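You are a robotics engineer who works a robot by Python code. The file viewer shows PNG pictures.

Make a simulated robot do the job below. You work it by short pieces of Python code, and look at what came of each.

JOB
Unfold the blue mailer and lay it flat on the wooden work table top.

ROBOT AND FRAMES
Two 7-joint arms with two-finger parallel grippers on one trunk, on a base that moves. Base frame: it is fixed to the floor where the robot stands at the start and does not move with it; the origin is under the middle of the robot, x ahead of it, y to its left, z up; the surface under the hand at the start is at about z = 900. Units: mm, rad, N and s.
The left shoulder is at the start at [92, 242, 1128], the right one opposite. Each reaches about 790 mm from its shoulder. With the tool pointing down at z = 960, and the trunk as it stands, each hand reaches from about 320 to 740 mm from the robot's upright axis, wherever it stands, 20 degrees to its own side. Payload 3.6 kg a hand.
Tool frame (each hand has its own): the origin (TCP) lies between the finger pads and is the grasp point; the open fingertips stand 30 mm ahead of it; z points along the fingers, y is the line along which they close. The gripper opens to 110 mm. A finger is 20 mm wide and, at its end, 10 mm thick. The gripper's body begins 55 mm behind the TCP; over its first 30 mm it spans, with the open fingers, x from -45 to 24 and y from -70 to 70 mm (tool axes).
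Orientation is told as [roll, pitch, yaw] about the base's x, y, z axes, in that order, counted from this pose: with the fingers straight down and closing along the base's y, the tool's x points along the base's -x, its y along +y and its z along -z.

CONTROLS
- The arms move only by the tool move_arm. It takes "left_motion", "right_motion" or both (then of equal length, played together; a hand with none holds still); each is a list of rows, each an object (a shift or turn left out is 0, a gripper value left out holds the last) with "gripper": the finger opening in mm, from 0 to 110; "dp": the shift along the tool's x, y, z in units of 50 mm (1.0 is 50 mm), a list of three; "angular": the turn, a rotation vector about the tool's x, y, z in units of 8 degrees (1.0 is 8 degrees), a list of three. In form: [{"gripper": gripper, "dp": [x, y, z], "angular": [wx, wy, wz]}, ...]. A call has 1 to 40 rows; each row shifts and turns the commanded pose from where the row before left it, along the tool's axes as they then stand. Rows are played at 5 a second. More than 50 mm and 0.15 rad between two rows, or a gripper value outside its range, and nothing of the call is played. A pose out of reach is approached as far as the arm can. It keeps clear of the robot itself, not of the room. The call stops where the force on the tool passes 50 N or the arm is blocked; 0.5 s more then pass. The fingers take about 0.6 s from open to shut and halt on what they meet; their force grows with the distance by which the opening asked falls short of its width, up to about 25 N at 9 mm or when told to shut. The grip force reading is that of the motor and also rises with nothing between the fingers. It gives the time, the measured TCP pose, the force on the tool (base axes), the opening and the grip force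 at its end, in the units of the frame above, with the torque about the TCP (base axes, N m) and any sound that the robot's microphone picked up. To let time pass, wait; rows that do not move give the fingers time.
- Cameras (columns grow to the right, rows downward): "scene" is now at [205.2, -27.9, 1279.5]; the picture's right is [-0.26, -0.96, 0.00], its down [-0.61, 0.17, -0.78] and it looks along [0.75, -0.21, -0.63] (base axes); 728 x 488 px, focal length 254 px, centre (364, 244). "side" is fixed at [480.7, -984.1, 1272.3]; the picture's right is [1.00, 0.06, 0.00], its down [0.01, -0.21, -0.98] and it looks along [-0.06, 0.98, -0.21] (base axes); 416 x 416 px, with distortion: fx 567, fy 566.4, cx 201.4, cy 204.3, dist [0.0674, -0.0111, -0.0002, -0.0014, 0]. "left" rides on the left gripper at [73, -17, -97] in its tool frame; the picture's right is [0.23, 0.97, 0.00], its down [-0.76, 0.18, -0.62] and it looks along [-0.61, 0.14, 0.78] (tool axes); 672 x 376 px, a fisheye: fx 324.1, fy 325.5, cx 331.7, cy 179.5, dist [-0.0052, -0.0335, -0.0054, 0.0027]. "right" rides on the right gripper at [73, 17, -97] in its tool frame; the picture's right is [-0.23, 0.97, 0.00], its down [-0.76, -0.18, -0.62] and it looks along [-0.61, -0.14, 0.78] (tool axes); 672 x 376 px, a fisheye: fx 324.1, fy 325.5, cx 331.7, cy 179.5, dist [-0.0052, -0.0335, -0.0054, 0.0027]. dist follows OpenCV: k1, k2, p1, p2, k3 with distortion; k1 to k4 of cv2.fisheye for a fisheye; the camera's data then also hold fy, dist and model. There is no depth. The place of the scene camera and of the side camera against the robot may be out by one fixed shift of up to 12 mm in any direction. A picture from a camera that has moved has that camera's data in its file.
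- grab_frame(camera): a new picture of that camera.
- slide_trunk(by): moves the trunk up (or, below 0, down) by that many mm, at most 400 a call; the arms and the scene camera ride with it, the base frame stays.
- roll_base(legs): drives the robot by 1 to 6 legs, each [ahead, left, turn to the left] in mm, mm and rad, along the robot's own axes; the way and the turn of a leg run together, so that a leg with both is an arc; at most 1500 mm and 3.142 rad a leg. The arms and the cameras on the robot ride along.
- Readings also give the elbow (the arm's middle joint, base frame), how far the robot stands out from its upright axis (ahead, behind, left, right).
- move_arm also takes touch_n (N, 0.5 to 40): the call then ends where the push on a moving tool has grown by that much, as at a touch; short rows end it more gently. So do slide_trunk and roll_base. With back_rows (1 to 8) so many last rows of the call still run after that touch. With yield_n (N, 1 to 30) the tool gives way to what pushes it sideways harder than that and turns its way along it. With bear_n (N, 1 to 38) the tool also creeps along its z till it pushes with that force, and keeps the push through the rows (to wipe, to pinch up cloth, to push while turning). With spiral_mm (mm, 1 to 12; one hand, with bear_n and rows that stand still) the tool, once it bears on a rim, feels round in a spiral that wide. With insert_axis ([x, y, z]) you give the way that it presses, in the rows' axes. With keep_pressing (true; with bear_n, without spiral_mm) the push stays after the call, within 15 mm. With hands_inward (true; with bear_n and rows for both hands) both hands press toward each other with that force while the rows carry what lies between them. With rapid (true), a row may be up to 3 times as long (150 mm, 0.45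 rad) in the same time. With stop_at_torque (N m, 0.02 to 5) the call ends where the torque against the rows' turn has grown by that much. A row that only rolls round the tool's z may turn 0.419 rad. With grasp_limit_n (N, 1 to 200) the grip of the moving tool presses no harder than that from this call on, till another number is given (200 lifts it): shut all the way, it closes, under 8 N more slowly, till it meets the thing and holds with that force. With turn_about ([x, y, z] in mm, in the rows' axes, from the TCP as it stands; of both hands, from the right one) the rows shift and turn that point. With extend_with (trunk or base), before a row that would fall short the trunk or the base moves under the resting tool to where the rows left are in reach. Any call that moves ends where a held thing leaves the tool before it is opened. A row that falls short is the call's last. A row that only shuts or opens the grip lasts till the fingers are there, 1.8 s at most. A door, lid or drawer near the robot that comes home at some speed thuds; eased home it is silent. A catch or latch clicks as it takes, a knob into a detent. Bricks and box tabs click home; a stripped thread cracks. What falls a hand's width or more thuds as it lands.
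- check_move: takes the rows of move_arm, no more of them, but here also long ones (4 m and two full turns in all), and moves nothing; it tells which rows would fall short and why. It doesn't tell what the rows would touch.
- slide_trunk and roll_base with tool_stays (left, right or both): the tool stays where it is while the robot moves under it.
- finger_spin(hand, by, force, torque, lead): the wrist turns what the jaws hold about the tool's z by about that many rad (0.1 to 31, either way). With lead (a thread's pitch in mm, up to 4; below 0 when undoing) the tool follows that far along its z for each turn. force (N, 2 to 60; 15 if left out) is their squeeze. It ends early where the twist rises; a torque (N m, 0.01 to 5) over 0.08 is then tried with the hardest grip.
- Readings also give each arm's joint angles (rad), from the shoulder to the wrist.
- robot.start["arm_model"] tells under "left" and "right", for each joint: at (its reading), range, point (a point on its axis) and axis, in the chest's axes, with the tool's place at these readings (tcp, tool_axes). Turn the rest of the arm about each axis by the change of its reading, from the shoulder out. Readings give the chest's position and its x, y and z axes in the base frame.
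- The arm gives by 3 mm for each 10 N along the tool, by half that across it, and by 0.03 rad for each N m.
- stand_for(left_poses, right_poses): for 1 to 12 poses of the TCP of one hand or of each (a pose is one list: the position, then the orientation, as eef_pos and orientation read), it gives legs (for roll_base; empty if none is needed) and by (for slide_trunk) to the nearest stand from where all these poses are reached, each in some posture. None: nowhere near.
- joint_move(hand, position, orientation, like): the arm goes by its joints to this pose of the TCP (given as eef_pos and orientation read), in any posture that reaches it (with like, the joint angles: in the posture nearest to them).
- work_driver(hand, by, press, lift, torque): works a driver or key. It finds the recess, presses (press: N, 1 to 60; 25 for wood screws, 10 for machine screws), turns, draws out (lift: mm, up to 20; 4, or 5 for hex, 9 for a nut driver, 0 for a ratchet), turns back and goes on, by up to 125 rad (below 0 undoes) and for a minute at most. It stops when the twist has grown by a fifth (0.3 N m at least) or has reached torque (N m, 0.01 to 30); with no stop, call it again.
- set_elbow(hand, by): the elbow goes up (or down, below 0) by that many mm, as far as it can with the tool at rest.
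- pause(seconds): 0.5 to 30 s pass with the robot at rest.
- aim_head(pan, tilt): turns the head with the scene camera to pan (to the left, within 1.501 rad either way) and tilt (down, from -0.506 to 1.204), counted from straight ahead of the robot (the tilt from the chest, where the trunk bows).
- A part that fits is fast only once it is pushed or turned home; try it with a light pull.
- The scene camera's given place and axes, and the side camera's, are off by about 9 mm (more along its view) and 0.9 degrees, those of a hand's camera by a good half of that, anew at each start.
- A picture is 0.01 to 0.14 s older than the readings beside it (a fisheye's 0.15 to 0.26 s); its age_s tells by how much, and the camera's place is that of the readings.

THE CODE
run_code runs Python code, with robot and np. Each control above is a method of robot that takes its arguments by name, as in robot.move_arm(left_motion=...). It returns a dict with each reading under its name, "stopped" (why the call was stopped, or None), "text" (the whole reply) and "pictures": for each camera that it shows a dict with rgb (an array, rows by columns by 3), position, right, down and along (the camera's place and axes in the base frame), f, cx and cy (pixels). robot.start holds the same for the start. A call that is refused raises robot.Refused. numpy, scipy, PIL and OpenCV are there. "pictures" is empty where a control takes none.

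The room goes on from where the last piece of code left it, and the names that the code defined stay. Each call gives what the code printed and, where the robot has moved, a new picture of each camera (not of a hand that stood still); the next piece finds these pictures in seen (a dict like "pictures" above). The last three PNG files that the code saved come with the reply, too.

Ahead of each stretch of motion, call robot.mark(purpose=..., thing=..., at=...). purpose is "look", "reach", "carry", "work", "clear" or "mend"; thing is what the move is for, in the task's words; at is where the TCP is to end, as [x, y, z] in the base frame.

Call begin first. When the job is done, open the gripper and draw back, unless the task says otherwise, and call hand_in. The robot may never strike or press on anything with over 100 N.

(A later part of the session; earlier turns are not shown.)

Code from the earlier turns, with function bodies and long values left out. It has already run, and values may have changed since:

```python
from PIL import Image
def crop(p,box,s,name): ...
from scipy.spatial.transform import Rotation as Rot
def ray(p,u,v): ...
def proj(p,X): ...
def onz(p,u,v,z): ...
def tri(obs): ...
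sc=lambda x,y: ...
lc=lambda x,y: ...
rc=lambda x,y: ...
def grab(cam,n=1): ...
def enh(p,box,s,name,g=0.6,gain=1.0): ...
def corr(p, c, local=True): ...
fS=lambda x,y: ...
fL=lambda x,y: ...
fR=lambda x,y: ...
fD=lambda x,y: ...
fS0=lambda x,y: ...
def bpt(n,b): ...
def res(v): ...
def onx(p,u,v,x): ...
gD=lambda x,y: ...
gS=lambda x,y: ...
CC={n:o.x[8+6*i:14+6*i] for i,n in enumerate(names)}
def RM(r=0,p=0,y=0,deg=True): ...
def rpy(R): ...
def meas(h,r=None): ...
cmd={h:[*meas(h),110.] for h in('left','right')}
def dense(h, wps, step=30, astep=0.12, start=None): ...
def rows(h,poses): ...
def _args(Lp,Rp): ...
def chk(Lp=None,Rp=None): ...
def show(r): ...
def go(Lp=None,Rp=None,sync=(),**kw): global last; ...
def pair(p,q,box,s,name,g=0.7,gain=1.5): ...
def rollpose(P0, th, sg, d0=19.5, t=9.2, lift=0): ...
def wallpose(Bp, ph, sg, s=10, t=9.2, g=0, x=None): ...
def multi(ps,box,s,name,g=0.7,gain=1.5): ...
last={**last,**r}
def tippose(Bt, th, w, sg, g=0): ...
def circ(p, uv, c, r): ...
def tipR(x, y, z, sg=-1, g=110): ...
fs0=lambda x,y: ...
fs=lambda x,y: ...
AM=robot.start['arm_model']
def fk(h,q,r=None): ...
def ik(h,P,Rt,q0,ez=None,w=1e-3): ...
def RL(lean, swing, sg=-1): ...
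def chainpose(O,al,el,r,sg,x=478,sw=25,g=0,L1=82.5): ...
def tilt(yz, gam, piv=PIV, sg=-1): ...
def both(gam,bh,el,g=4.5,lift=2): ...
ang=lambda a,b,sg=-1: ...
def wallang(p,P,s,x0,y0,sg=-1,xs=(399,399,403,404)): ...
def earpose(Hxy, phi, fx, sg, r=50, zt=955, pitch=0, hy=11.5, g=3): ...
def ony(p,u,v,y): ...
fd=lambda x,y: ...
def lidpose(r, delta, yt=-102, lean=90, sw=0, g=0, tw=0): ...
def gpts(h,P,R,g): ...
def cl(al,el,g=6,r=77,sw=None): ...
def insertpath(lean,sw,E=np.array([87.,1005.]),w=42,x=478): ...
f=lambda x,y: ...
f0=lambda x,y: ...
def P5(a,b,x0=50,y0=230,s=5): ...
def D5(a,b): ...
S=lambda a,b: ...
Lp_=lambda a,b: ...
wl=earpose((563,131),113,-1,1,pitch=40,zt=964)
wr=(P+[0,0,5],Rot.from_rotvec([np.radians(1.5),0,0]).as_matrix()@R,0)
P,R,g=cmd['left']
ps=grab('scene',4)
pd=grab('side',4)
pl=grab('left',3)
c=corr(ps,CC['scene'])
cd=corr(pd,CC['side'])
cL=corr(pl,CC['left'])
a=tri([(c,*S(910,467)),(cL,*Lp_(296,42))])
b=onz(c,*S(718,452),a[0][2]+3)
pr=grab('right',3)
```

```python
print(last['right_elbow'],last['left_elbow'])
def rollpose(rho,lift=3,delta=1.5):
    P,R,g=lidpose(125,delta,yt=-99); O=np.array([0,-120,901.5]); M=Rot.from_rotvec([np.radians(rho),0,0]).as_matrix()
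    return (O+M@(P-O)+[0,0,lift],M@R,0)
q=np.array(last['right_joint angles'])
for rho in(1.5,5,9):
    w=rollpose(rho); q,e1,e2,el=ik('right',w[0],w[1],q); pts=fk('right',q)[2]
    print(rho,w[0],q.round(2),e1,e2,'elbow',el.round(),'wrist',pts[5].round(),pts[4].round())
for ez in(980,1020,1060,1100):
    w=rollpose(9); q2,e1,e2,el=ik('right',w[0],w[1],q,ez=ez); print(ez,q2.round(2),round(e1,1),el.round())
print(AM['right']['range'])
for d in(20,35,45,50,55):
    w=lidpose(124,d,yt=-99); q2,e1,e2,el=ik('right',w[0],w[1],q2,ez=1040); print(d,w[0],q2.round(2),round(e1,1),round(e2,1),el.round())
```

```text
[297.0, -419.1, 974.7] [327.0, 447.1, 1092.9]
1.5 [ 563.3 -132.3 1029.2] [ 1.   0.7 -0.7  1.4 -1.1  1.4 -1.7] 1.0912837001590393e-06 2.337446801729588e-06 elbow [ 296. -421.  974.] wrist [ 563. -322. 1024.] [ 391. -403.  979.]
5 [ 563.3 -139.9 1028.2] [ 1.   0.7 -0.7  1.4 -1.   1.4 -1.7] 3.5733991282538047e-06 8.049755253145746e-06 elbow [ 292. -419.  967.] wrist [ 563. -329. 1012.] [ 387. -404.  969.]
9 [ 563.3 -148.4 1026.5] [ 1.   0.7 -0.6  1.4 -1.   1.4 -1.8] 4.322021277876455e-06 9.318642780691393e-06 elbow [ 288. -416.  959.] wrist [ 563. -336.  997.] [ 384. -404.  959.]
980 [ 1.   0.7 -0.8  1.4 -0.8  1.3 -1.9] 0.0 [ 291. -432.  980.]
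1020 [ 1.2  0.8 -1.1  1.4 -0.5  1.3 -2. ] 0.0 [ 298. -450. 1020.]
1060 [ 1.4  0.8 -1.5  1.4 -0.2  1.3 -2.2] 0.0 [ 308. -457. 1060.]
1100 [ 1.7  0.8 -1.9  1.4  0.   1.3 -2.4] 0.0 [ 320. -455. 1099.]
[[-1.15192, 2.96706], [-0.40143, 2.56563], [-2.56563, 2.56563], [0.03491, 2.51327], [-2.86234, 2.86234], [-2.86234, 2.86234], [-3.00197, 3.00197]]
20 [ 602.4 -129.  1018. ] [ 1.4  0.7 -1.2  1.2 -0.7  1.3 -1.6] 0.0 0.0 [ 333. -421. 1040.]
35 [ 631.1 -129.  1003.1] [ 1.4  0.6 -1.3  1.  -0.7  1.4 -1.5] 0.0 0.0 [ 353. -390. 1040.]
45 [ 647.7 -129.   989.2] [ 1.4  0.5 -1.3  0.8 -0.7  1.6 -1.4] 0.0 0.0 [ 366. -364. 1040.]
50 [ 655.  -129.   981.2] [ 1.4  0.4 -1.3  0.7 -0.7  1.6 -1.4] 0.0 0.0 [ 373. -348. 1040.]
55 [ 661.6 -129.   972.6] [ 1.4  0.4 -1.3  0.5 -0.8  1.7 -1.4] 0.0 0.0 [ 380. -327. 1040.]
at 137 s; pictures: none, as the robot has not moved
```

```python
P,R,g=cmd['left']
robot.mark(purpose='work',thing='back-left ear of the blue mailer',at=[float(v) for v in P+[9,-1,0]])
r=go(dense('left',[(P+[9,-1,0],None,None,2)]))
Rp_=RL(12,12,1)
T1=np.array([498,283,992.])
W=[(P+[-14,4,4],RL(1,37,1),3,1),(np.array([528,205,1006.]),RL(4,30,1),3,1),(np.array([508,240,1026.]),RL(7,23,1),3,1),(np.array([495,272,1030.]),RL(10,17,1),3,1),(T1-30*Rp_[:,2],Rp_,3,1)]
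pa=dense('left',W)
for P_,R_,g_ in pa:
    G=gpts('left',P_,R_,g_); print(P_.round(),(P_+30*R_[:,2]).round(),'cam',(P_+R_@[80,-17,-107]).round())
robot.mark(purpose='reach',thing='left side wall of the blue mailer',at=[float(v) for v in pa[-1][0]])
r=go(pa)
robot.mark(purpose='work',thing='lid of the blue mailer',at=[float(v) for v in cmd['right'][0]])
r=robot.set_elbow(hand='right',by=60); last={**last,**r}; show(r); print(last['right_elbow'])
ps=grab('scene',4); pd=grab('side',4); pl=grab('left',3)
enh(ps,(20,200,290,430),4,'s.png',g=0.7)
enh(pd,(130,170,330,300),5,'d.png',g=0.7)
```

```text
t 138.0 stopped: None
left [574.6, 181.8, 986.0] [ -0.5 -40.2   0.3] F [0.0, 0.6, -0.1] T [0.02, 0.02, -0.02] w 3.4 gf 0.1 q [1.59, 0.785, -1.347, 2.039, 1.384, -1.759, 1.768]
right [562.6, -129.8, 1031.4] [-127.4   87.7  142.4] F [-0.2, -0.3, -0.6] T [-0.13, 0.05, -0.17] w 2.8 gf 24.9 q [1.033, 0.668, -0.688, 1.445, -1.082, 1.335, -1.66]
  | left joints allow a turn about the tool's z of: [4.712, -1.222]
[552. 186. 991.] [570. 186. 967.] cam [ 424.  170. 1029.]
[ 528.  205. 1006.] [543. 203. 980.] cam [ 405.  192. 1060.]
[ 508.  240. 1026.] [520. 237. 999.] cam [ 393.  231. 1095.]
[ 495.  272. 1030.] [ 504.  267. 1002.] cam [ 387.  269. 1111.]
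[ 492.  289. 1021.] [498. 283. 992.] cam [ 391.  291. 1110.]
t 139.5 stopped: None
left [491.8, 289.1, 1019.6] [-12.9 -11.7   2.5] F [0.6, -0.9, 0.8] T [-0.01, 0.01, 0.01] w 3.4 gf 0.0 q [1.688, 1.155, -1.234, 1.988, 2.217, -1.838, 1.436]
right [562.3, -129.6, 1031.4] [-127.9   87.8  142.2] F [-0.5, -0.2, 0.1] T [-0.13, 0.04, -0.05] w 2.4 gf 24.3 q [1.035, 0.667, -0.689, 1.442, -1.08, 1.34, -1.663]
  | left joints allow a turn about the tool's z of: [5.061, -1.571]
t 140.6 stopped: None
left [492.1, 288.0, 1017.7] [-12.7 -11.6   2.5] F [1.0, -0.1, 0.0] T [0.03, 0.02, 0.01] w 3.4 gf 0.1 q [1.693, 1.154, -1.236, 1.988, 2.217, -1.843, 1.442]
right [562.6, -129.7, 1030.9] [-126.3   87.5  143.6] F [-0.1, -0.5, -0.6] T [-0.08, 0.08, -0.07] w 2.4 gf 25.4 q [1.276, 0.808, -1.122, 1.445, -0.658, 1.19, -1.847]
[302.3, -450.6, 1028.5]
at 141 s; pictures: scene, left, side, s.png, d.png
```

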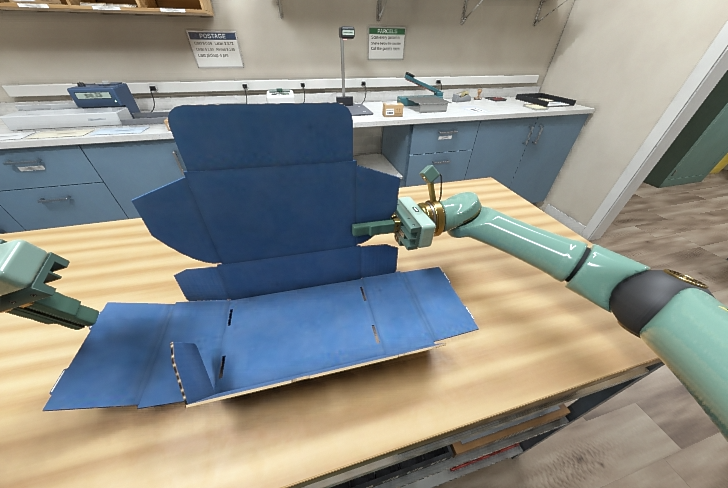

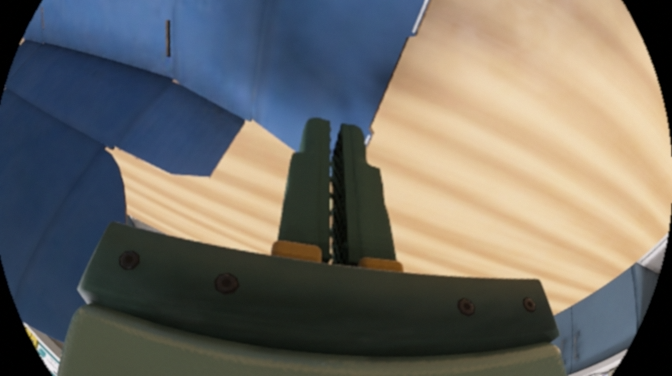

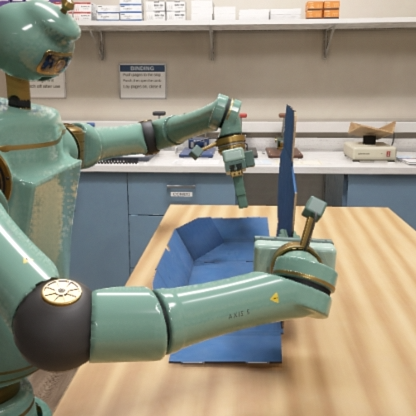

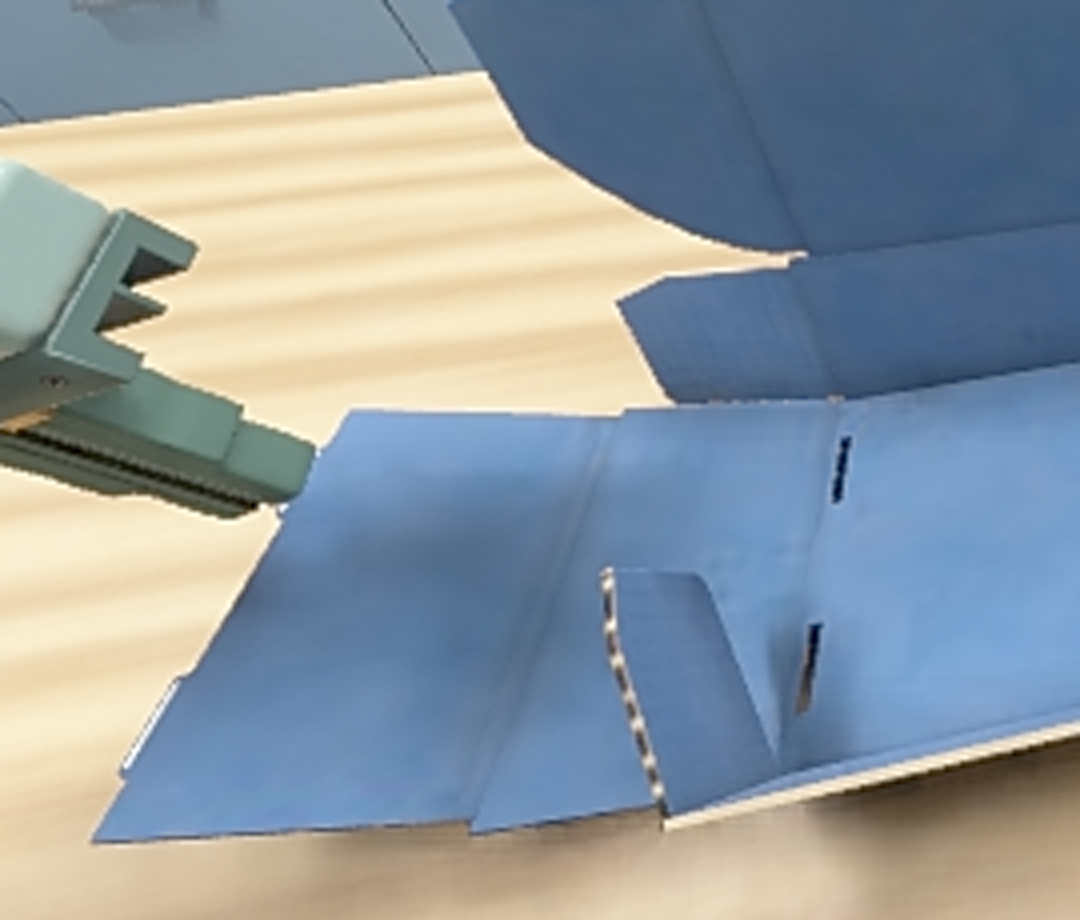

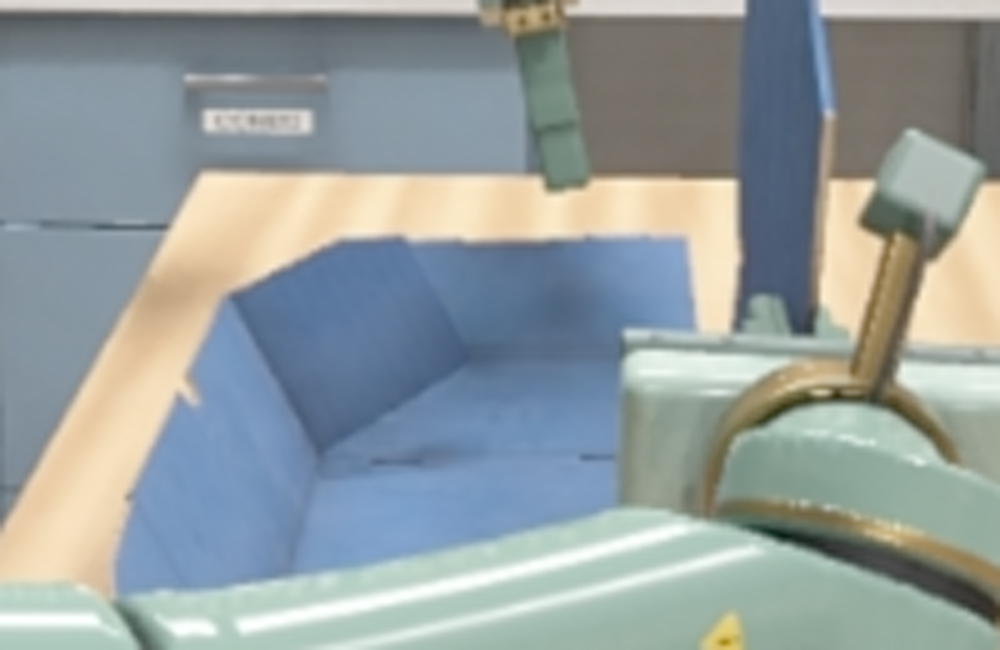

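```python
Rp_=RL(14,10,1)
tipP=lambda x,y,z:(np.array([x,y,z],float)-30*Rp_[:,2],Rp_,3)
Lw=[(*tipP(492,278,968),1),(*tipP(490,278,950),1),(*tipP(490,280,935),1),(*tipP(490,281,924),1),(*tipP(490,281,918),1),(*tipP(490,281,915),1),(*tipP(490,281,914),2)]
Rw=[(*rollpose(1.5,4),2),(*rollpose(9,4),6)]
robot.mark(purpose='work',thing='left side wall of the blue mailer',at=[float(v) for v in Lw[-1][0]])
r=go(dense('left',Lw),dense('right',Rw))
print(last['right_elbow'])
ps=grab('scene',4); pd=grab('side',4); pl=grab('left',3)
enh(ps,(20,200,290,430),4,'s.png',g=0.7)
enh(pd,(130,170,330,300),5,'d.png',g=0.7)
```

```text
t 142.5 stopped: None
left [486.0, 289.2, 941.7] [-14.2  -9.7   2.9] F [0.3, 0.1, 0.0] T [-0.02, 0.0, -0.02] w 3.4 gf 0.1 q [1.492, 1.185, -1.257, 2.014, 2.026, -1.634, 1.325]
right [561.9, -148.8, 1031.0] [-168.3   81.5  101.8] F [0.1, 0.6, 7.8] T [-0.62, 0.05, -0.02] w 2.4 gf 24.8 q [1.192, 0.806, -1.052, 1.403, -0.592, 1.276, -1.965]
  | left joints allow a turn about the tool's z of: [4.887, -1.745]
  | right joints allow a turn about the tool's z of: [5.76, -1.222]
[296.1, -446.1, 1014.5]
at 143 s; pictures: scene, right, left, side, s.png, d.png
```

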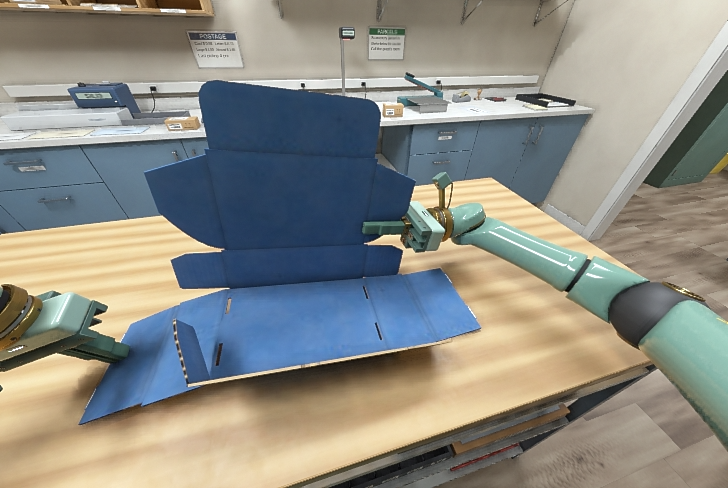

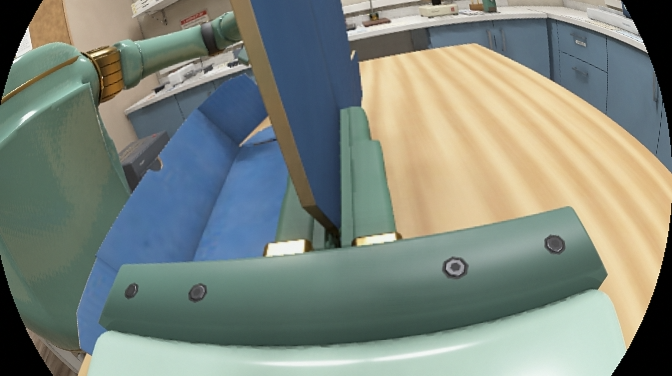

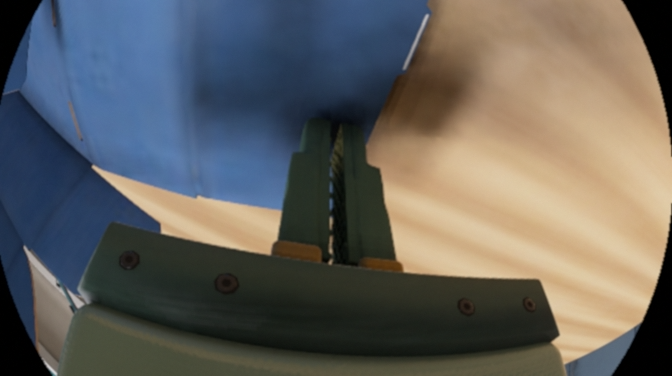

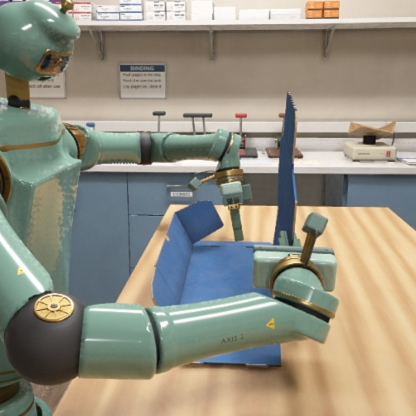

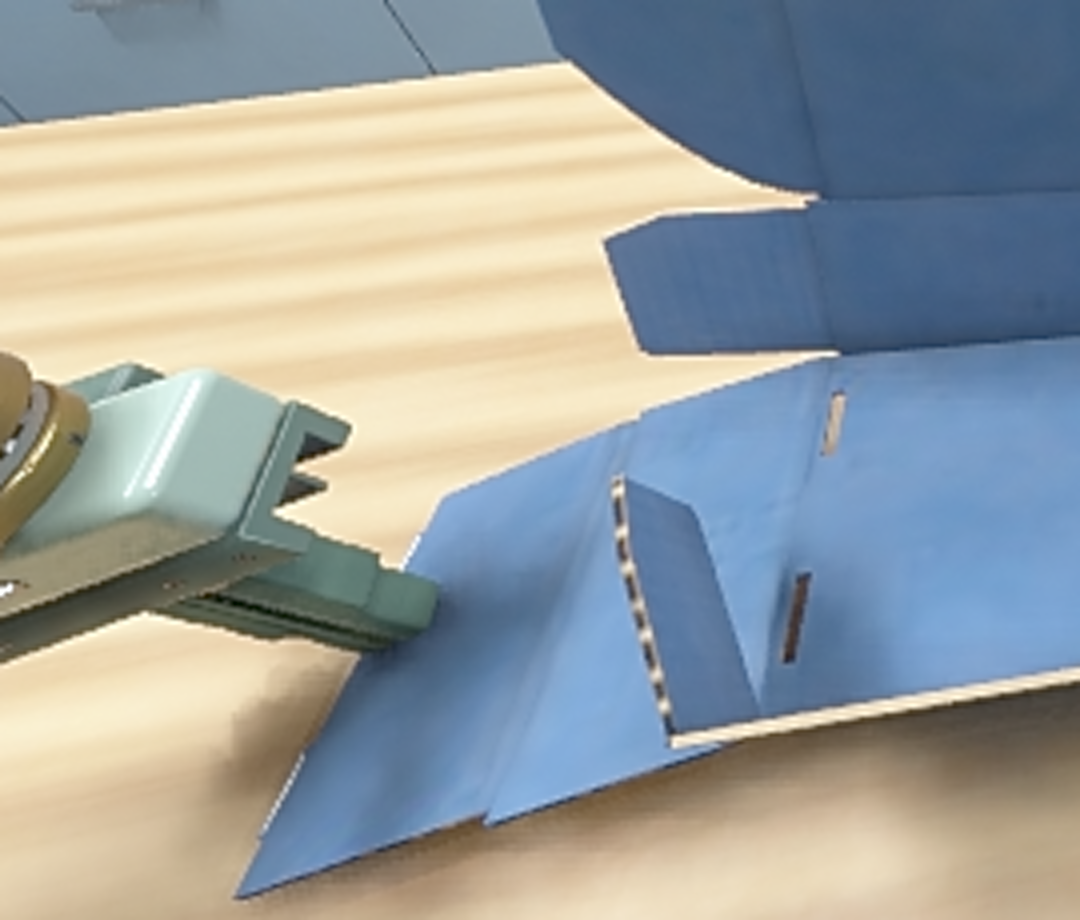

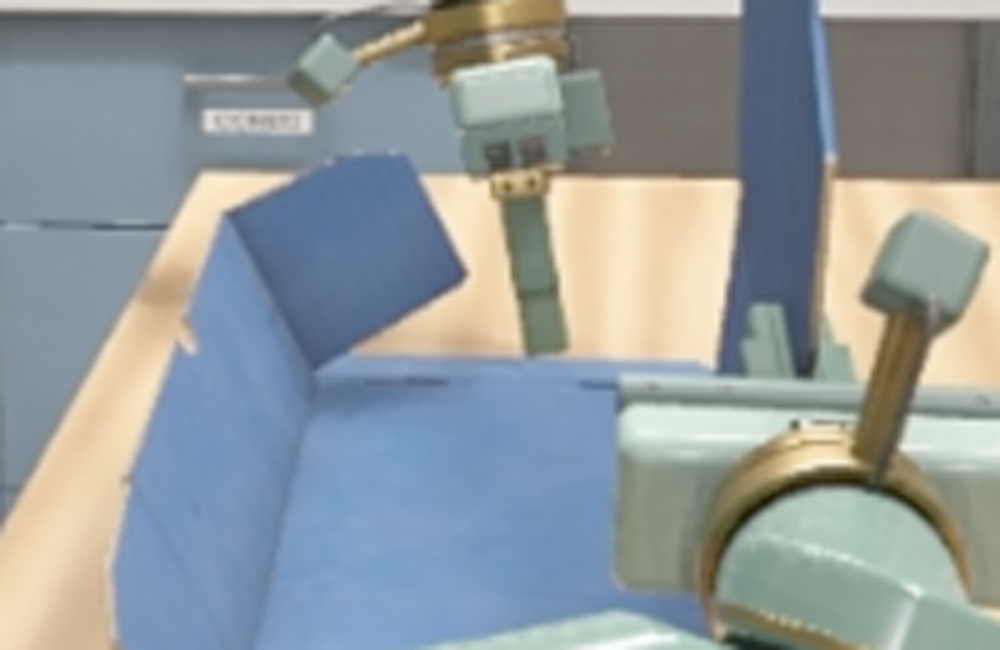

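```python
c=corr(ps,CC['scene']); cd=corr(pd,CC['side']); cL=corr(pl,CC['left'])
S4=lambda a,b:P5(a,b,20,200,4)
a=tri([(c,*S4(830,357)),(cL,93,166)]); b=tri([(c,*S4(641,412)),(cL,197,196)]); print('hinge back',a,'H1 back',b)
print('H1 front',onx(c,*S4(487,826),400),'edge front',onx(c,*S4(236,898),403),'edge back',onx(c,*S4(443,497),557))
print('hinge back',onx(c,*S4(830,357),561),'H1 back',onx(c,*S4(641,412),561))
print('right hinge back',onx(c,365,280,560))
P,R,g=cmd['left']
Lw=[(P+[0,3,-3],None,None,3),(P+[0,5,-6],None,None,2)]
Rw=[(*rollpose(0,1),5)]
robot.mark(purpose='work',thing='left side wall of the blue mailer',at=[float(v) for v in Lw[-1][0]])
r=go(dense('left',Lw),dense('right',Rw))
P,R,g=cmd['left']
robot.mark(purpose='clear',thing='left side wall of the blue mailer',at=[float(v) for v in P+[0,0,70]])
r=go(dense('left',[(P+[0,0,12],None,None,3),(P+[0,-1,36],None,None,3),(P+[0,-2,70],None,None,2)]))
ps=grab('scene',4); pd=grab('side',4); pl=grab('left',3)
enh(ps,(20,200,290,430),4,'s.png',g=0.7)
enh(pd,(130,170,330,300),5,'d.png',g=0.7)
```

```text
hinge back (array([556.7, 129.5, 943.6]), [0.9, 0.9]) H1 back (array([560.6, 212. , 927. ]), [1.2, 1.2])
H1 front [400.  221.4 917.3] edge front [403.  297.  906.8] edge back [557.  298.1 903.4]
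hinge back [561.  131.4 940.5] H1 back [561.  212.1 928.3]
right hinge back [ 560.  -125.4  893.1]
t 144.0 stopped: None
left [484.3, 292.9, 935.0] [-14.2  -9.7   2.9] F [-0.3, -1.1, 2.4] T [-0.01, 0.02, 0.03] w 2.9 gf 0.1 q [1.475, 1.197, -1.255, 2.009, 2.016, -1.616, 1.299]
right [562.9, -129.0, 1025.0] [-98.3  88.2 171.8] F [-0.8, -0.1, -0.6] T [-0.09, 0.07, 0.03] w 2.4 gf 25.2 q [1.272, 0.805, -1.122, 1.447, -0.684, 1.19, -1.836]
  | left joints allow a turn about the tool's z of: [4.363, -1.745]
  | right joints allow a turn about the tool's z of: [5.585, -1.396]
t 146.1 stopped: None
left [484.2, 288.9, 1006.4] [-14.2  -9.7   2.9] F [-1.0, -0.2, -0.9] T [-0.02, -0.01, 0.01] w 3.5 gf 0.2 q [1.648, 1.176, -1.225, 1.995, 2.227, -1.817, 1.419]
right [562.9, -129.1, 1025.4] [-105.7   88.2  164.6] F [-0.2, 0.5, 0.2] T [0.05, 0.1, -0.01] w 2.4 gf 24.9 q [1.271, 0.805, -1.119, 1.447, -0.681, 1.19, -1.84]
  | left joints allow a turn about the tool's z of: [5.061, -1.745]
at 146 s; pictures: scene, right, left, side, s.png, d.png
```

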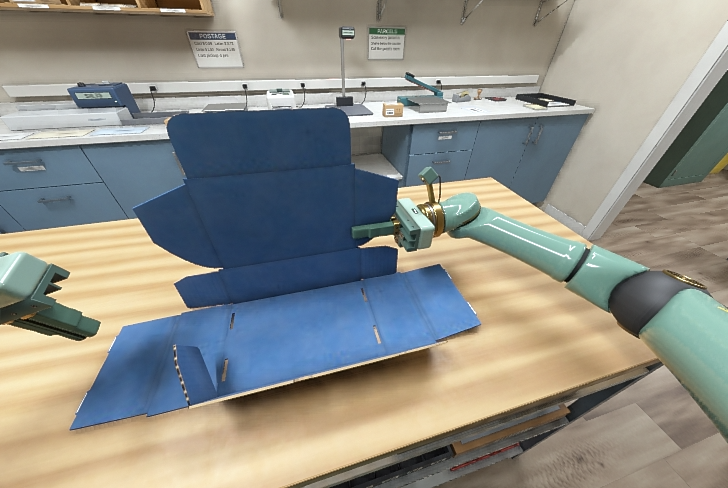

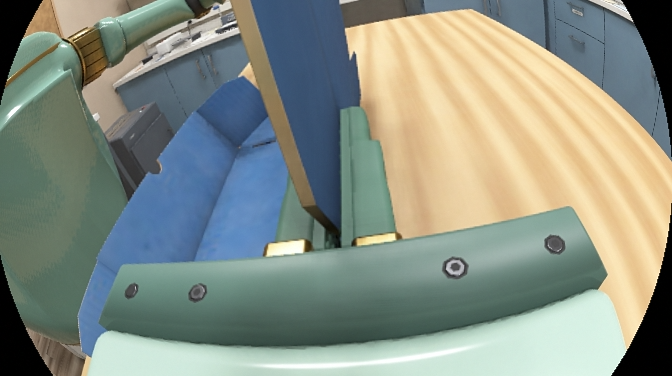

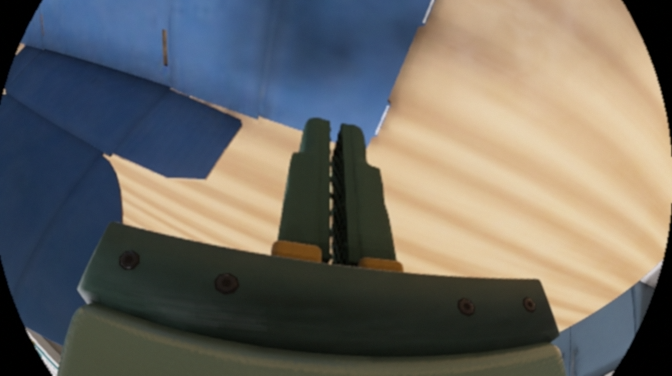

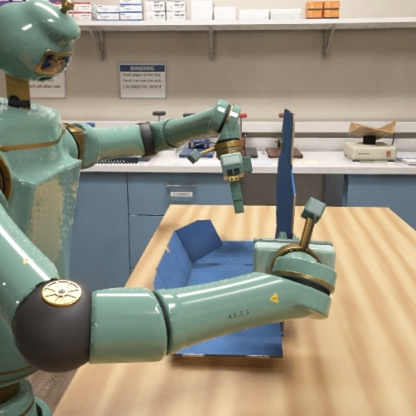

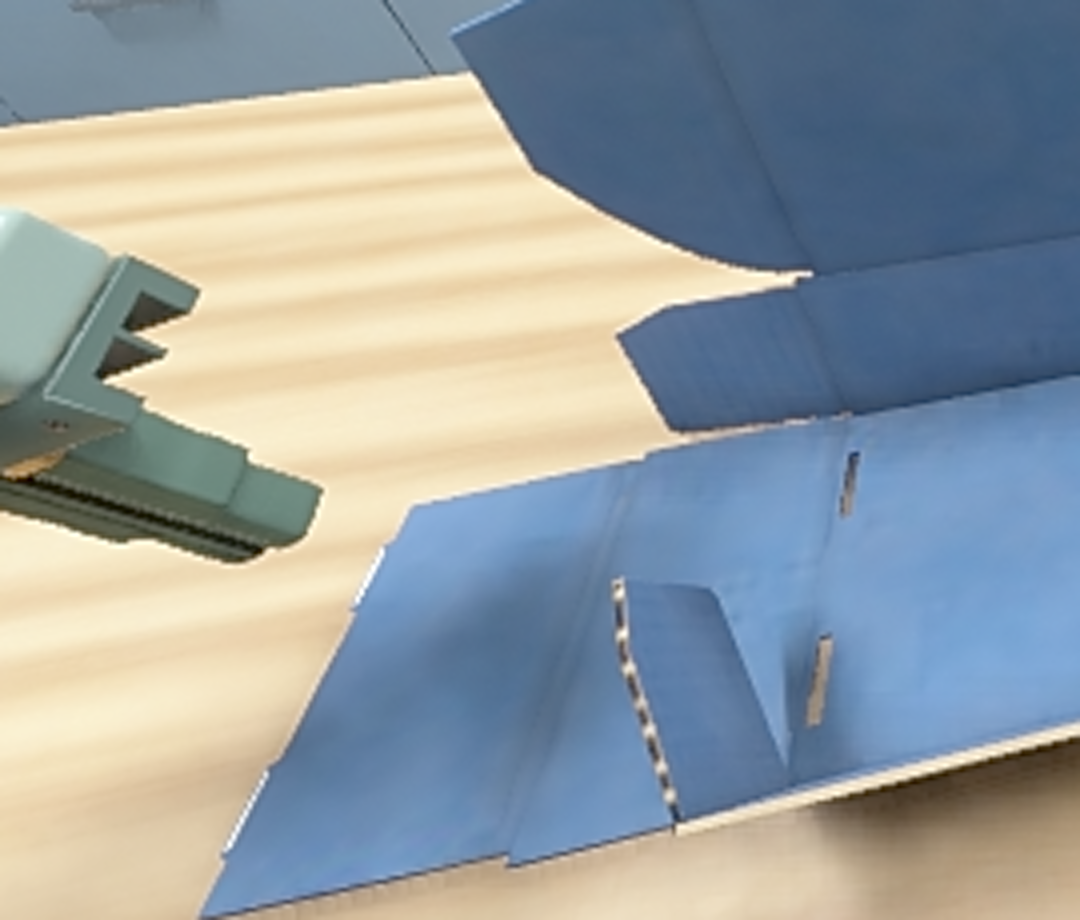

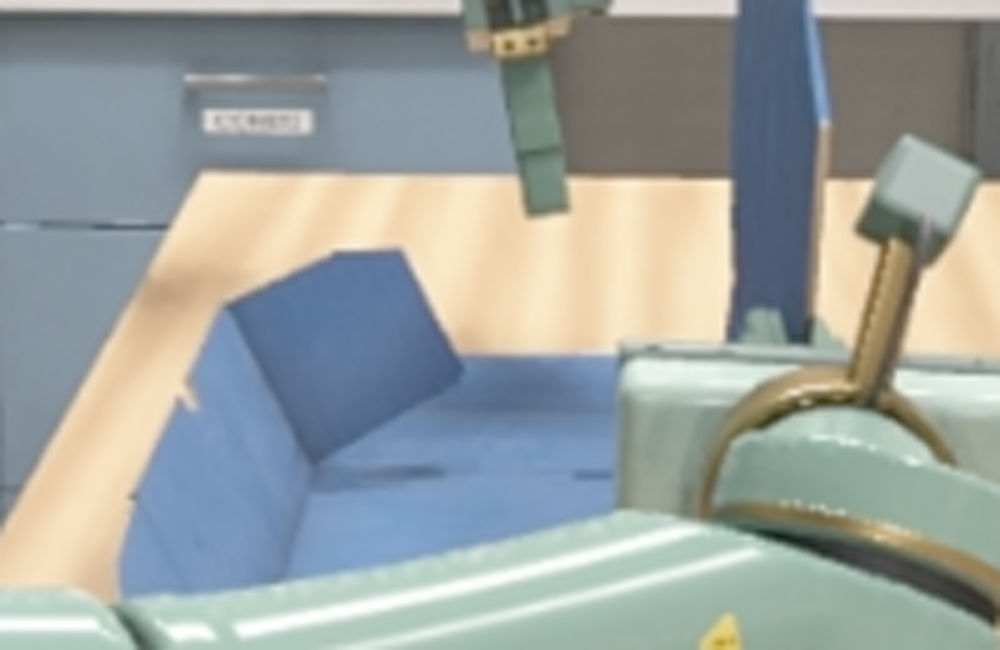

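```python
c=corr(ps,CC['scene']); cd=corr(pd,CC['side']); cL=corr(pl,CC['left'])
print('L H1 front',onx(c,*S4(510,866),398),'edge front',onx(c,*S4(198,920),402),'edge back',onx(c,*S4(412,507),556),'H1 back',onx(c,*S4(648,455),560))
enh(ps,(330,230,500,370),7,'s2.png',g=0.7)
enh(pd,(150,320,310,390),7,'d2.png',g=0.7)
```

```text
L H1 front [398.  225.5 891.4] edge front [402.  308.8 901.7] edge back [556.  309.1 902.1] H1 back [560.  219.2 901.3]
at 146 s; pictures: s2.png, d2.png
```

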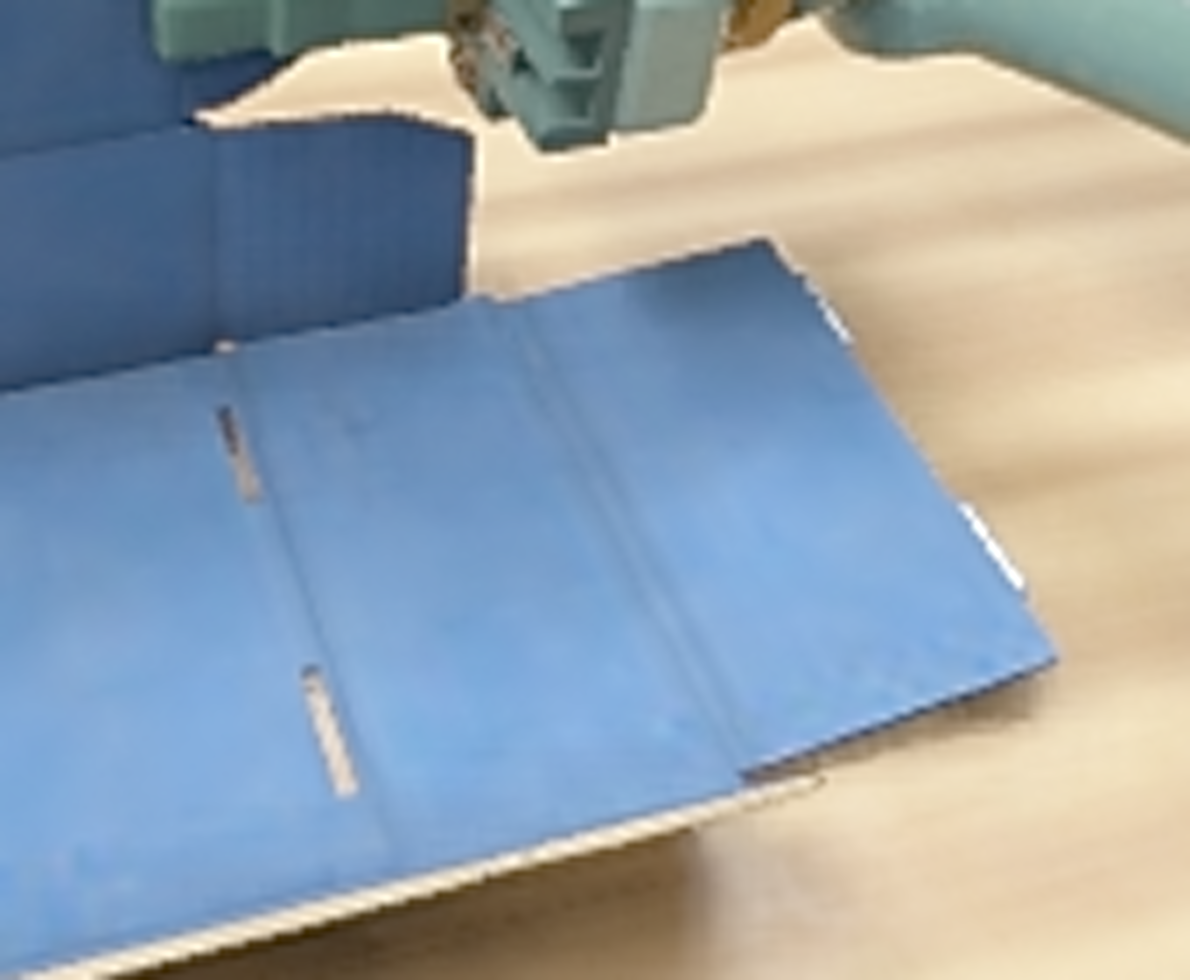

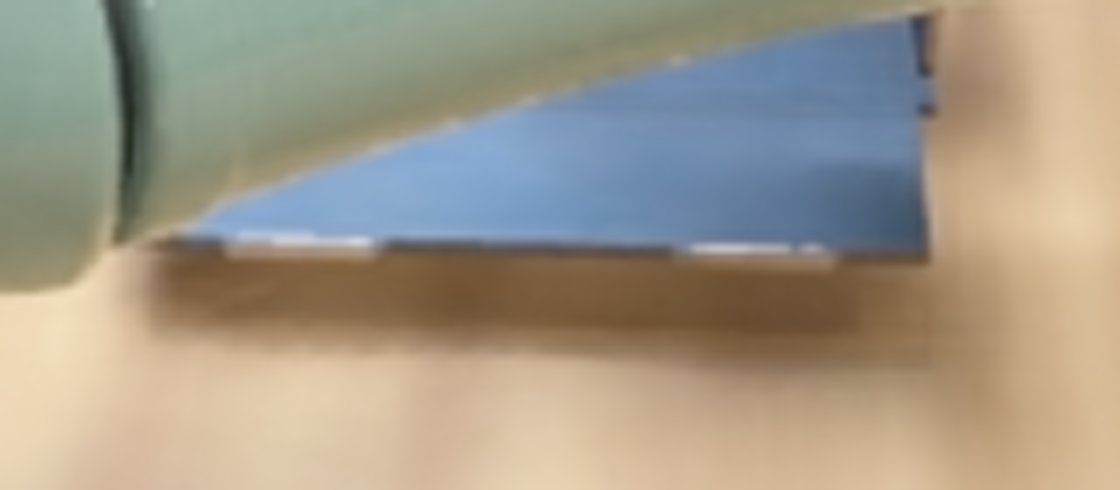

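```python
S7=lambda a,b:P5(a,b,330,230,7); D7=lambda a,b:P5(a,b,150,320,7)
print('R edge back',tri([(c,*S7(765,238)),(cd,*D7(930,250))]),'front',tri([(c,*S7(1057,657)),(cd,*D7(150,238))]),'H1',tri([(c,*S7(487,298)),(cd,*D7(935,105))]))
print('front ear hinge top',tri([(c,*S4(678,826)),(cd,*D5(228,303))]),'hinge bot',tri([(c,*S4(790,778)),(cd,*D5(313,463))]))
print('front ear tip top',tri([(c,*S4(618,580)),(cd,*D5(402,250))]),'tip bot',tri([(c,*S4(715,590)),(cd,*D5(463,375))]))
print('slots',onz(c,*S4(853,453),903),onz(c,*S4(813,725),903),onz(c,*S7(222,408),903),onz(c,*S7(348,797),903))
print(last['text'])
pl=grab('left',1); pr=grab('right',1)
Image.fromarray(np.vstack([pl['rgb'],pr['rgb']])).resize((1344,1504),Image.BICUBIC).save('h.png')
```

```text
R edge back (array([ 544.7, -285.4,  916.2]), [0.1, 0.1]) front (array([ 395.9, -284.4,  913.5]), [1.4, 1.4]) H1 (array([ 552.8, -198.7,  904.9]), [0.1, 0.1])
front ear hinge top (array([358.1, 134. , 973. ]), [0.7, 0.7]) hinge bot (array([394.1, 132.3, 906.7]), [1.1, 1.1])
front ear tip top (array([429. , 159.9, 990.4]), [0.5, 0.5]) tip bot (array([454.7, 156.8, 937.8]), [0.6, 0.6])
slots [535.8 129.5 903. ] [414.1 129.2 903. ] [ 532.8 -110.2  903. ] [ 410.2 -108.2  903. ]
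clock: 146.1
left_eef_pos: [484.2, 288.9, 1006.4]
left_orientation: [-0.248, -0.169, 0.051]
left_wrist_force: [-1.0, -0.2, -0.9]
left_wrist_torque: [-0.02, -0.01, 0.01]
left_width: 3.5
left_grip_force: 0.2
left_joint angles: [1.648, 1.176, -1.225, 1.995, 2.227, -1.817, 1.419]
left_elbow: [237.6, 517.5, 1120.9]
right_eef_pos: [562.9, -129.1, 1025.4]
right_orientation: [-1.844, 1.539, 2.872]
right_wrist_force: [-0.2, 0.5, 0.2]
right_wrist_torque: [0.05, 0.1, -0.01]
right_width: 2.4
right_grip_force: 24.9
right_joint angles: [1.271, 0.805, -1.119, 1.447, -0.681, 1.19, -1.84]
right_elbow: [303.9, -450.2, 1024.2]
left joints allow a turn about the tool's z of: [5.061, -1.745]
trunk travel left (down, up): [-246.0, 517.0]
robot x, y, heading: [-0.5, 0.0, 0.001]
stands out: [620.0, 271.0, 590.0, 523.0]
chest position: [72.2, 0.2, 1132.2]
chest axes: [[0.9797, 0.0, -0.2006], [0.0, 1.0, 0.0], [0.2006, 0.0, 0.9797]]
head pan, tilt: [-0.269, 0.682]
at 146 s; pictures: h.png
```

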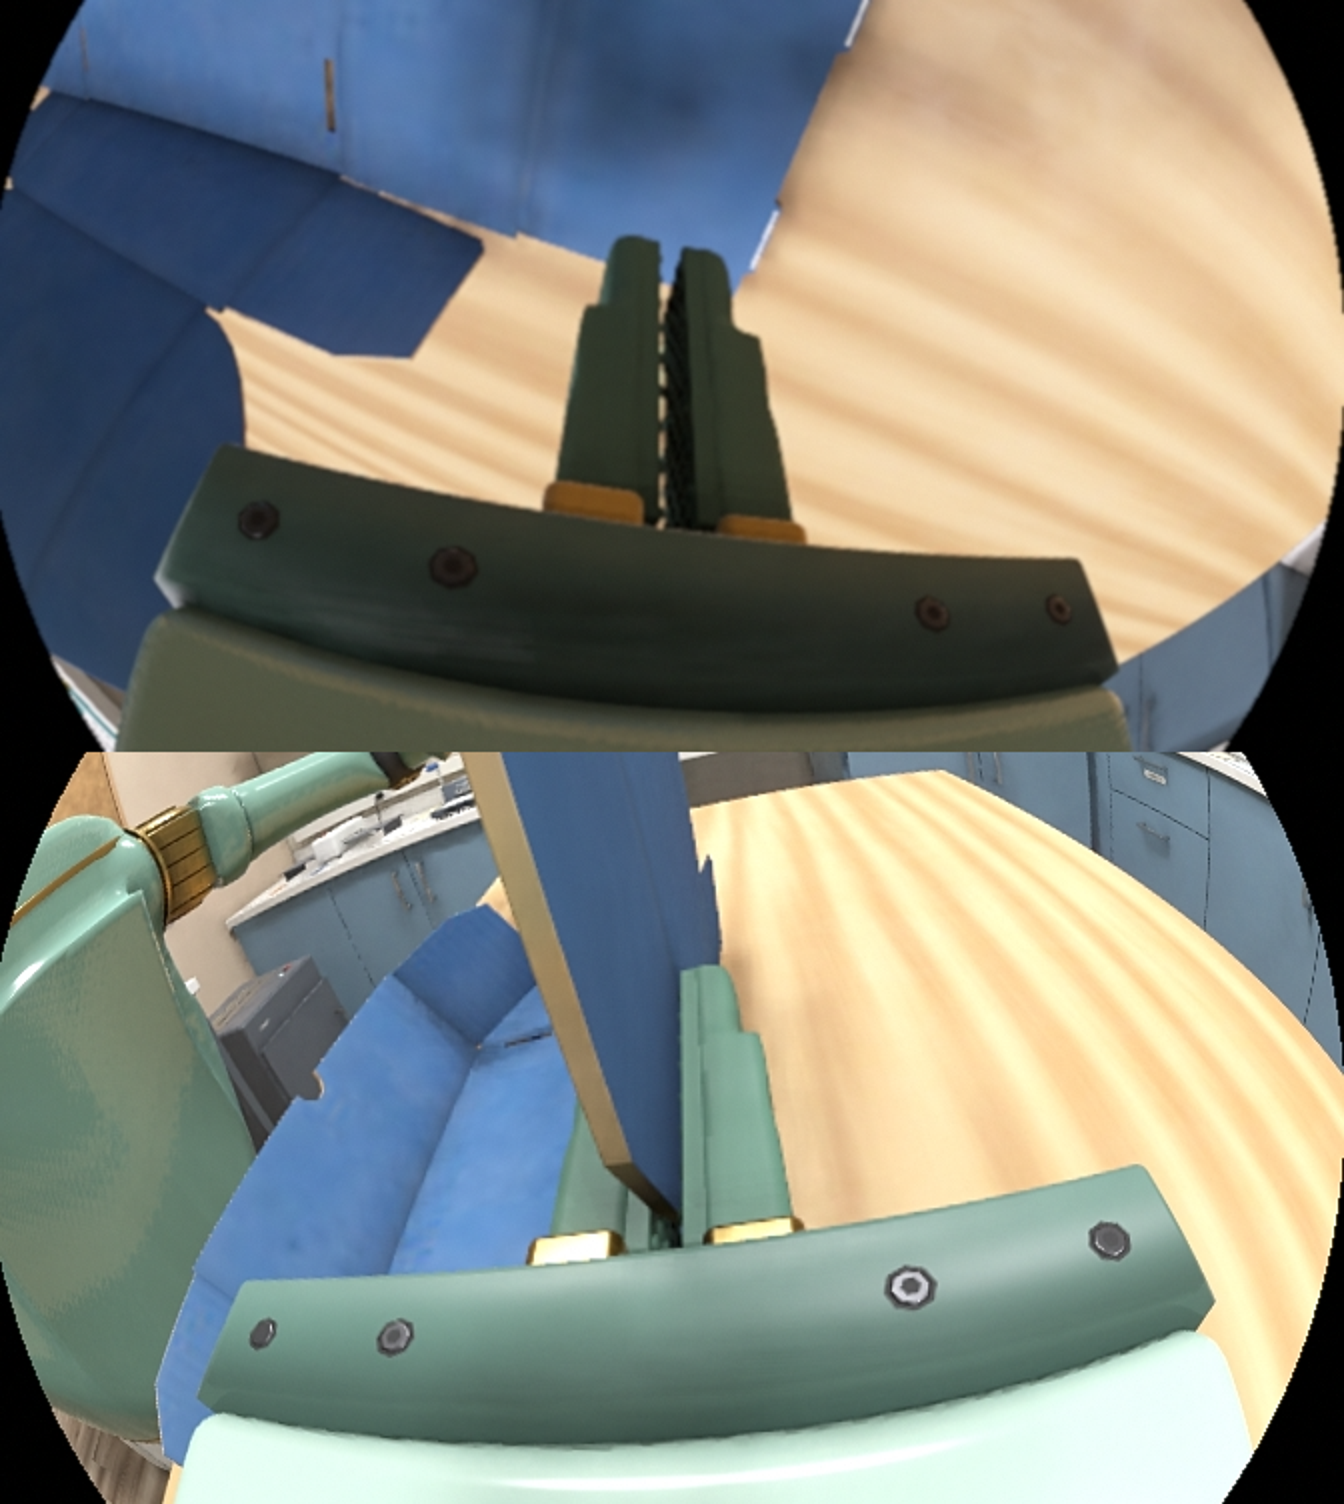

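```python
def earpinch(beta,e,phi,s,ht=45,rt=28,g=0,xb=557.,yh=133.):
    b,e_,p,s_=np.radians([beta,e,phi,s])
    H=np.array([xb-162*np.cos(b),yh,901.5+162*np.sin(b)])
    u=np.array([-np.cos(e_),0,np.sin(e_)]); n=np.array([np.sin(e_),0,np.cos(e_)]); d=np.cos(p)*n+np.sin(p)*np.array([0,1,0])
    z=-(np.cos(s_)*u+np.sin(s_)*d); x=np.sin(s_)*u-np.cos(s_)*d; y=np.cross(z,x)
    T=H+ht*u+rt*d
    return (T-30*z,np.stack([x,y,z],1),g)
key=[(0,61,20),(0,58,40),(2,52,60),(8,43,78),(16,32,90),(25,20,100),(33,8,112),(24,5,90)]
for s in(30,45,60,75):
    q=np.array(last['left_joint angles']); print('s',s)
    for k in key:
        w=earpinch(*k,s); q,e1,e2,el=ik('left',w[0],w[1],q); G=gpts('left',w[0],w[1],3); m=G[:,0]>268
        print(k,w[0].round(),q.round(2).tolist(),round(e1,1),round(e2,1),'el',el.round(),'wr',fk('left',q)[2][5].round(),'minz',G[m,2].min().round())
```

```text
s 30
(0, 61, 20) [396. 148. 983.] [1.82, 0.85, -1.47, 2.25, 2.26, -1.79, 2.27] 0.0 0.0 el [ 318.  458. 1143.] wr [ 394.  180. 1170.] minz 951.0
(0, 58, 40) [385. 161. 979.] [1.74, 1.04, -1.42, 2.41, 2.05, -1.57, 2.44] 0.0 0.0 el [ 274.  497. 1127.] wr [ 360.  222. 1157.] minz 946.0
(2, 52, 60) [368. 170. 976.] [2.09, 1.21, -1.86, 2.51, 1.85, -1.13, 2.5] 6.3 6.8 el [ 224.  524. 1163.] wr [ 332.  256. 1141.] minz 944.0
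(8, 43, 78) [351. 175. 979.] [2.06, 1.41, -1.93, 2.51, 1.89, -0.85, 2.25] 19.6 21.2 el [ 168.  546. 1140.] wr [ 325.  304. 1115.] minz 948.0
(16, 32, 90) [341. 176. 984.] [1.33, 1.63, -1.59, 2.51, 2.61, -0.21, 0.73] 26.8 29.2 el [ 101.  555. 1123.] wr [ 285.  351. 1033.] minz 952.0
(25, 20, 100) [341. 175. 987.] [2.27, 1.76, -2.57, 2.51, 2.86, -0.24, 0.32] 29.3 29.9 el [  65.  551. 1086.] wr [ 268.  359. 1013.] minz 936.0
(33, 8, 112) [349. 173. 984.] [2.28, 1.8, -2.57, 2.51, 2.86, -0.24, 0.32] 32.8 33.6 el [  55.  549. 1080.] wr [ 266.  363. 1013.] minz 916.0
(24, 5, 90) [338. 176. 974.] [2.23, 1.8, -2.57, 2.51, 2.86, -0.26, -0.04] 29.9 30.1 el [  51.  549. 1082.] wr [ 259.  363. 1004.] minz 917.0
s 45
(0, 61, 20) [403. 150. 982.] [1.8, 0.84, -1.49, 2.05, 2.51, -1.81, 2.07] 0.0 0.0 el [ 321.  455. 1136.] wr [ 449.  196. 1160.] minz 948.0
(0, 58, 40) [392. 165. 978.] [1.7, 1.07, -1.42, 2.23, 2.31, -1.5, 2.12] 0.0 0.0 el [ 266.  502. 1119.] wr [ 408.  251. 1146.] minz 944.0
(2, 52, 60) [374. 176. 974.] [1.59, 1.33, -1.4, 2.46, 1.99, -1.09, 2.18] 0.0 0.0 el [ 192.  538. 1114.] wr [ 344.  292. 1122.] minz 941.0
(8, 43, 78) [355. 181. 977.] [1.93, 1.54, -1.93, 2.51, 1.97, -0.62, 1.84] 8.8 9.6 el [ 130.  553. 1124.] wr [ 312.  331. 1084.] minz 947.0
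(16, 32, 90) [345. 182. 981.] [1.54, 1.65, -1.82, 2.51, 2.86, -0.24, 0.45] 14.5 15.8 el [  93.  555. 1121.] wr [ 279.  355. 1027.] minz 942.0
(25, 20, 100) [345. 181. 985.] [2.28, 1.78, -2.57, 2.51, 2.86, -0.29, 0.32] 17.6 17.4 el [  59.  550. 1083.] wr [ 267.  361. 1013.] minz 927.0
(33, 8, 112) [353. 179. 981.] [2.29, 1.82, -2.57, 2.51, 2.86, -0.29, 0.28] 24.0 25.5 el [  50.  548. 1077.] wr [ 264.  365. 1013.] minz 898.0
(24, 5, 90) [343. 182. 973.] [2.24, 1.79, -2.57, 2.51, 2.86, -0.29, -0.03] 17.6 17.6 el [  54.  550. 1082.] wr [ 261.  363. 1006.] minz 915.0
s 60
(0, 61, 20) [410. 151. 979.] [1.76, 0.79, -1.53, 1.84, 2.78, -1.92, 1.94] 0.0 0.0 el [ 331.  443. 1127.] wr [ 499.  208. 1137.] minz 946.0
(0, 58, 40) [398. 168. 974.] [1.64, 1.04, -1.44, 2.04, 2.59, -1.56, 1.88] 0.0 0.0 el [ 272.  497. 1109.] wr [ 455.  273. 1122.] minz 941.0
(2, 52, 60) [379. 180. 971.] [1.52, 1.33, -1.41, 2.27, 2.39, -1.08, 1.74] 0.0 0.0 el [ 193.  538. 1107.] wr [ 386.  322. 1097.] minz 939.0
(8, 43, 78) [360. 186. 973.] [1.42, 1.57, -1.5, 2.47, 2.27, -0.55, 1.42] 0.0 0.0 el [ 120.  554. 1120.] wr [ 314.  347. 1063.] minz 944.0
(16, 32, 90) [350. 187. 978.] [1.84, 1.67, -2.12, 2.51, 2.86, -0.28, 0.45] 2.1 2.3 el [  86.  555. 1113.] wr [ 277.  356. 1024.] minz 931.0
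(25, 20, 100) [351. 186. 982.] [2.28, 1.78, -2.57, 2.51, 2.86, -0.32, 0.32] 7.9 8.8 el [  59.  550. 1082.] wr [ 268.  361. 1014.] minz 919.0
(33, 8, 112) [359. 183. 978.] [2.29, 1.81, -2.57, 2.51, 2.86, -0.31, 0.24] 18.7 23.3 el [  52.  549. 1078.] wr [ 266.  364. 1014.] minz 887.0
(24, 5, 90) [349. 187. 973.] [2.25, 1.77, -2.57, 2.51, 2.86, -0.3, -0.03] 6.9 8.4 el [  61.  551. 1085.] wr [ 265.  360. 1009.] minz 913.0
s 75
(0, 61, 20) [416. 152. 974.] [1.54, 0.77, -1.31, 1.75, 2.86, -2.07, 2.02] 3.9 8.3 el [ 331.  438. 1080.] wr [ 520.  222. 1112.] minz 944.0
(0, 58, 40) [404. 170. 969.] [1.38, 0.95, -1.2, 1.84, 2.84, -1.82, 1.88] 0.0 0.0 el [ 283.  481. 1061.] wr [ 497.  288. 1086.] minz 939.0
(2, 52, 60) [385. 182. 966.] [1.17, 1.23, -1.09, 2.07, 2.7, -1.32, 1.57] 0.0 0.0 el [ 205.  527. 1066.] wr [ 427.  341. 1061.] minz 938.0
(8, 43, 78) [366. 189. 969.] [0.98, 1.47, -1.11, 2.26, 2.81, -0.81, 1.0] 0.0 0.0 el [ 141.  550. 1097.] wr [ 356.  368. 1030.] minz 929.0
(16, 32, 90) [357. 190. 974.] [-0.22, 1.29, 0.05, 2.34, 2.77, -0.73, 0.77] 0.0 0.0 el [  83.  542. 1039.] wr [ 315.  373. 1000.] minz 918.0
(25, 20, 100) [357. 189. 979.] [-0.25, 1.02, 0.08, 2.32, 2.76, -0.79, 0.57] 0.0 0.0 el [ 47. 510. 972.] wr [300. 370. 966.] minz 906.0
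(33, 8, 112) [366. 186. 976.] [-0.17, 0.74, 0.01, 2.2, 2.85, -0.98, 0.37] 0.0 0.0 el [ 35. 452. 903.] wr [308. 356. 915.] minz 858.0
(24, 5, 90) [356. 190. 972.] [-0.22, 1.01, 0.1, 2.31, 2.63, -0.87, 0.46] 0.0 0.0 el [ 52. 508. 968.] wr [308. 373. 976.] minz 911.0
at 146 s; pictures: none, as the robot has not moved
```

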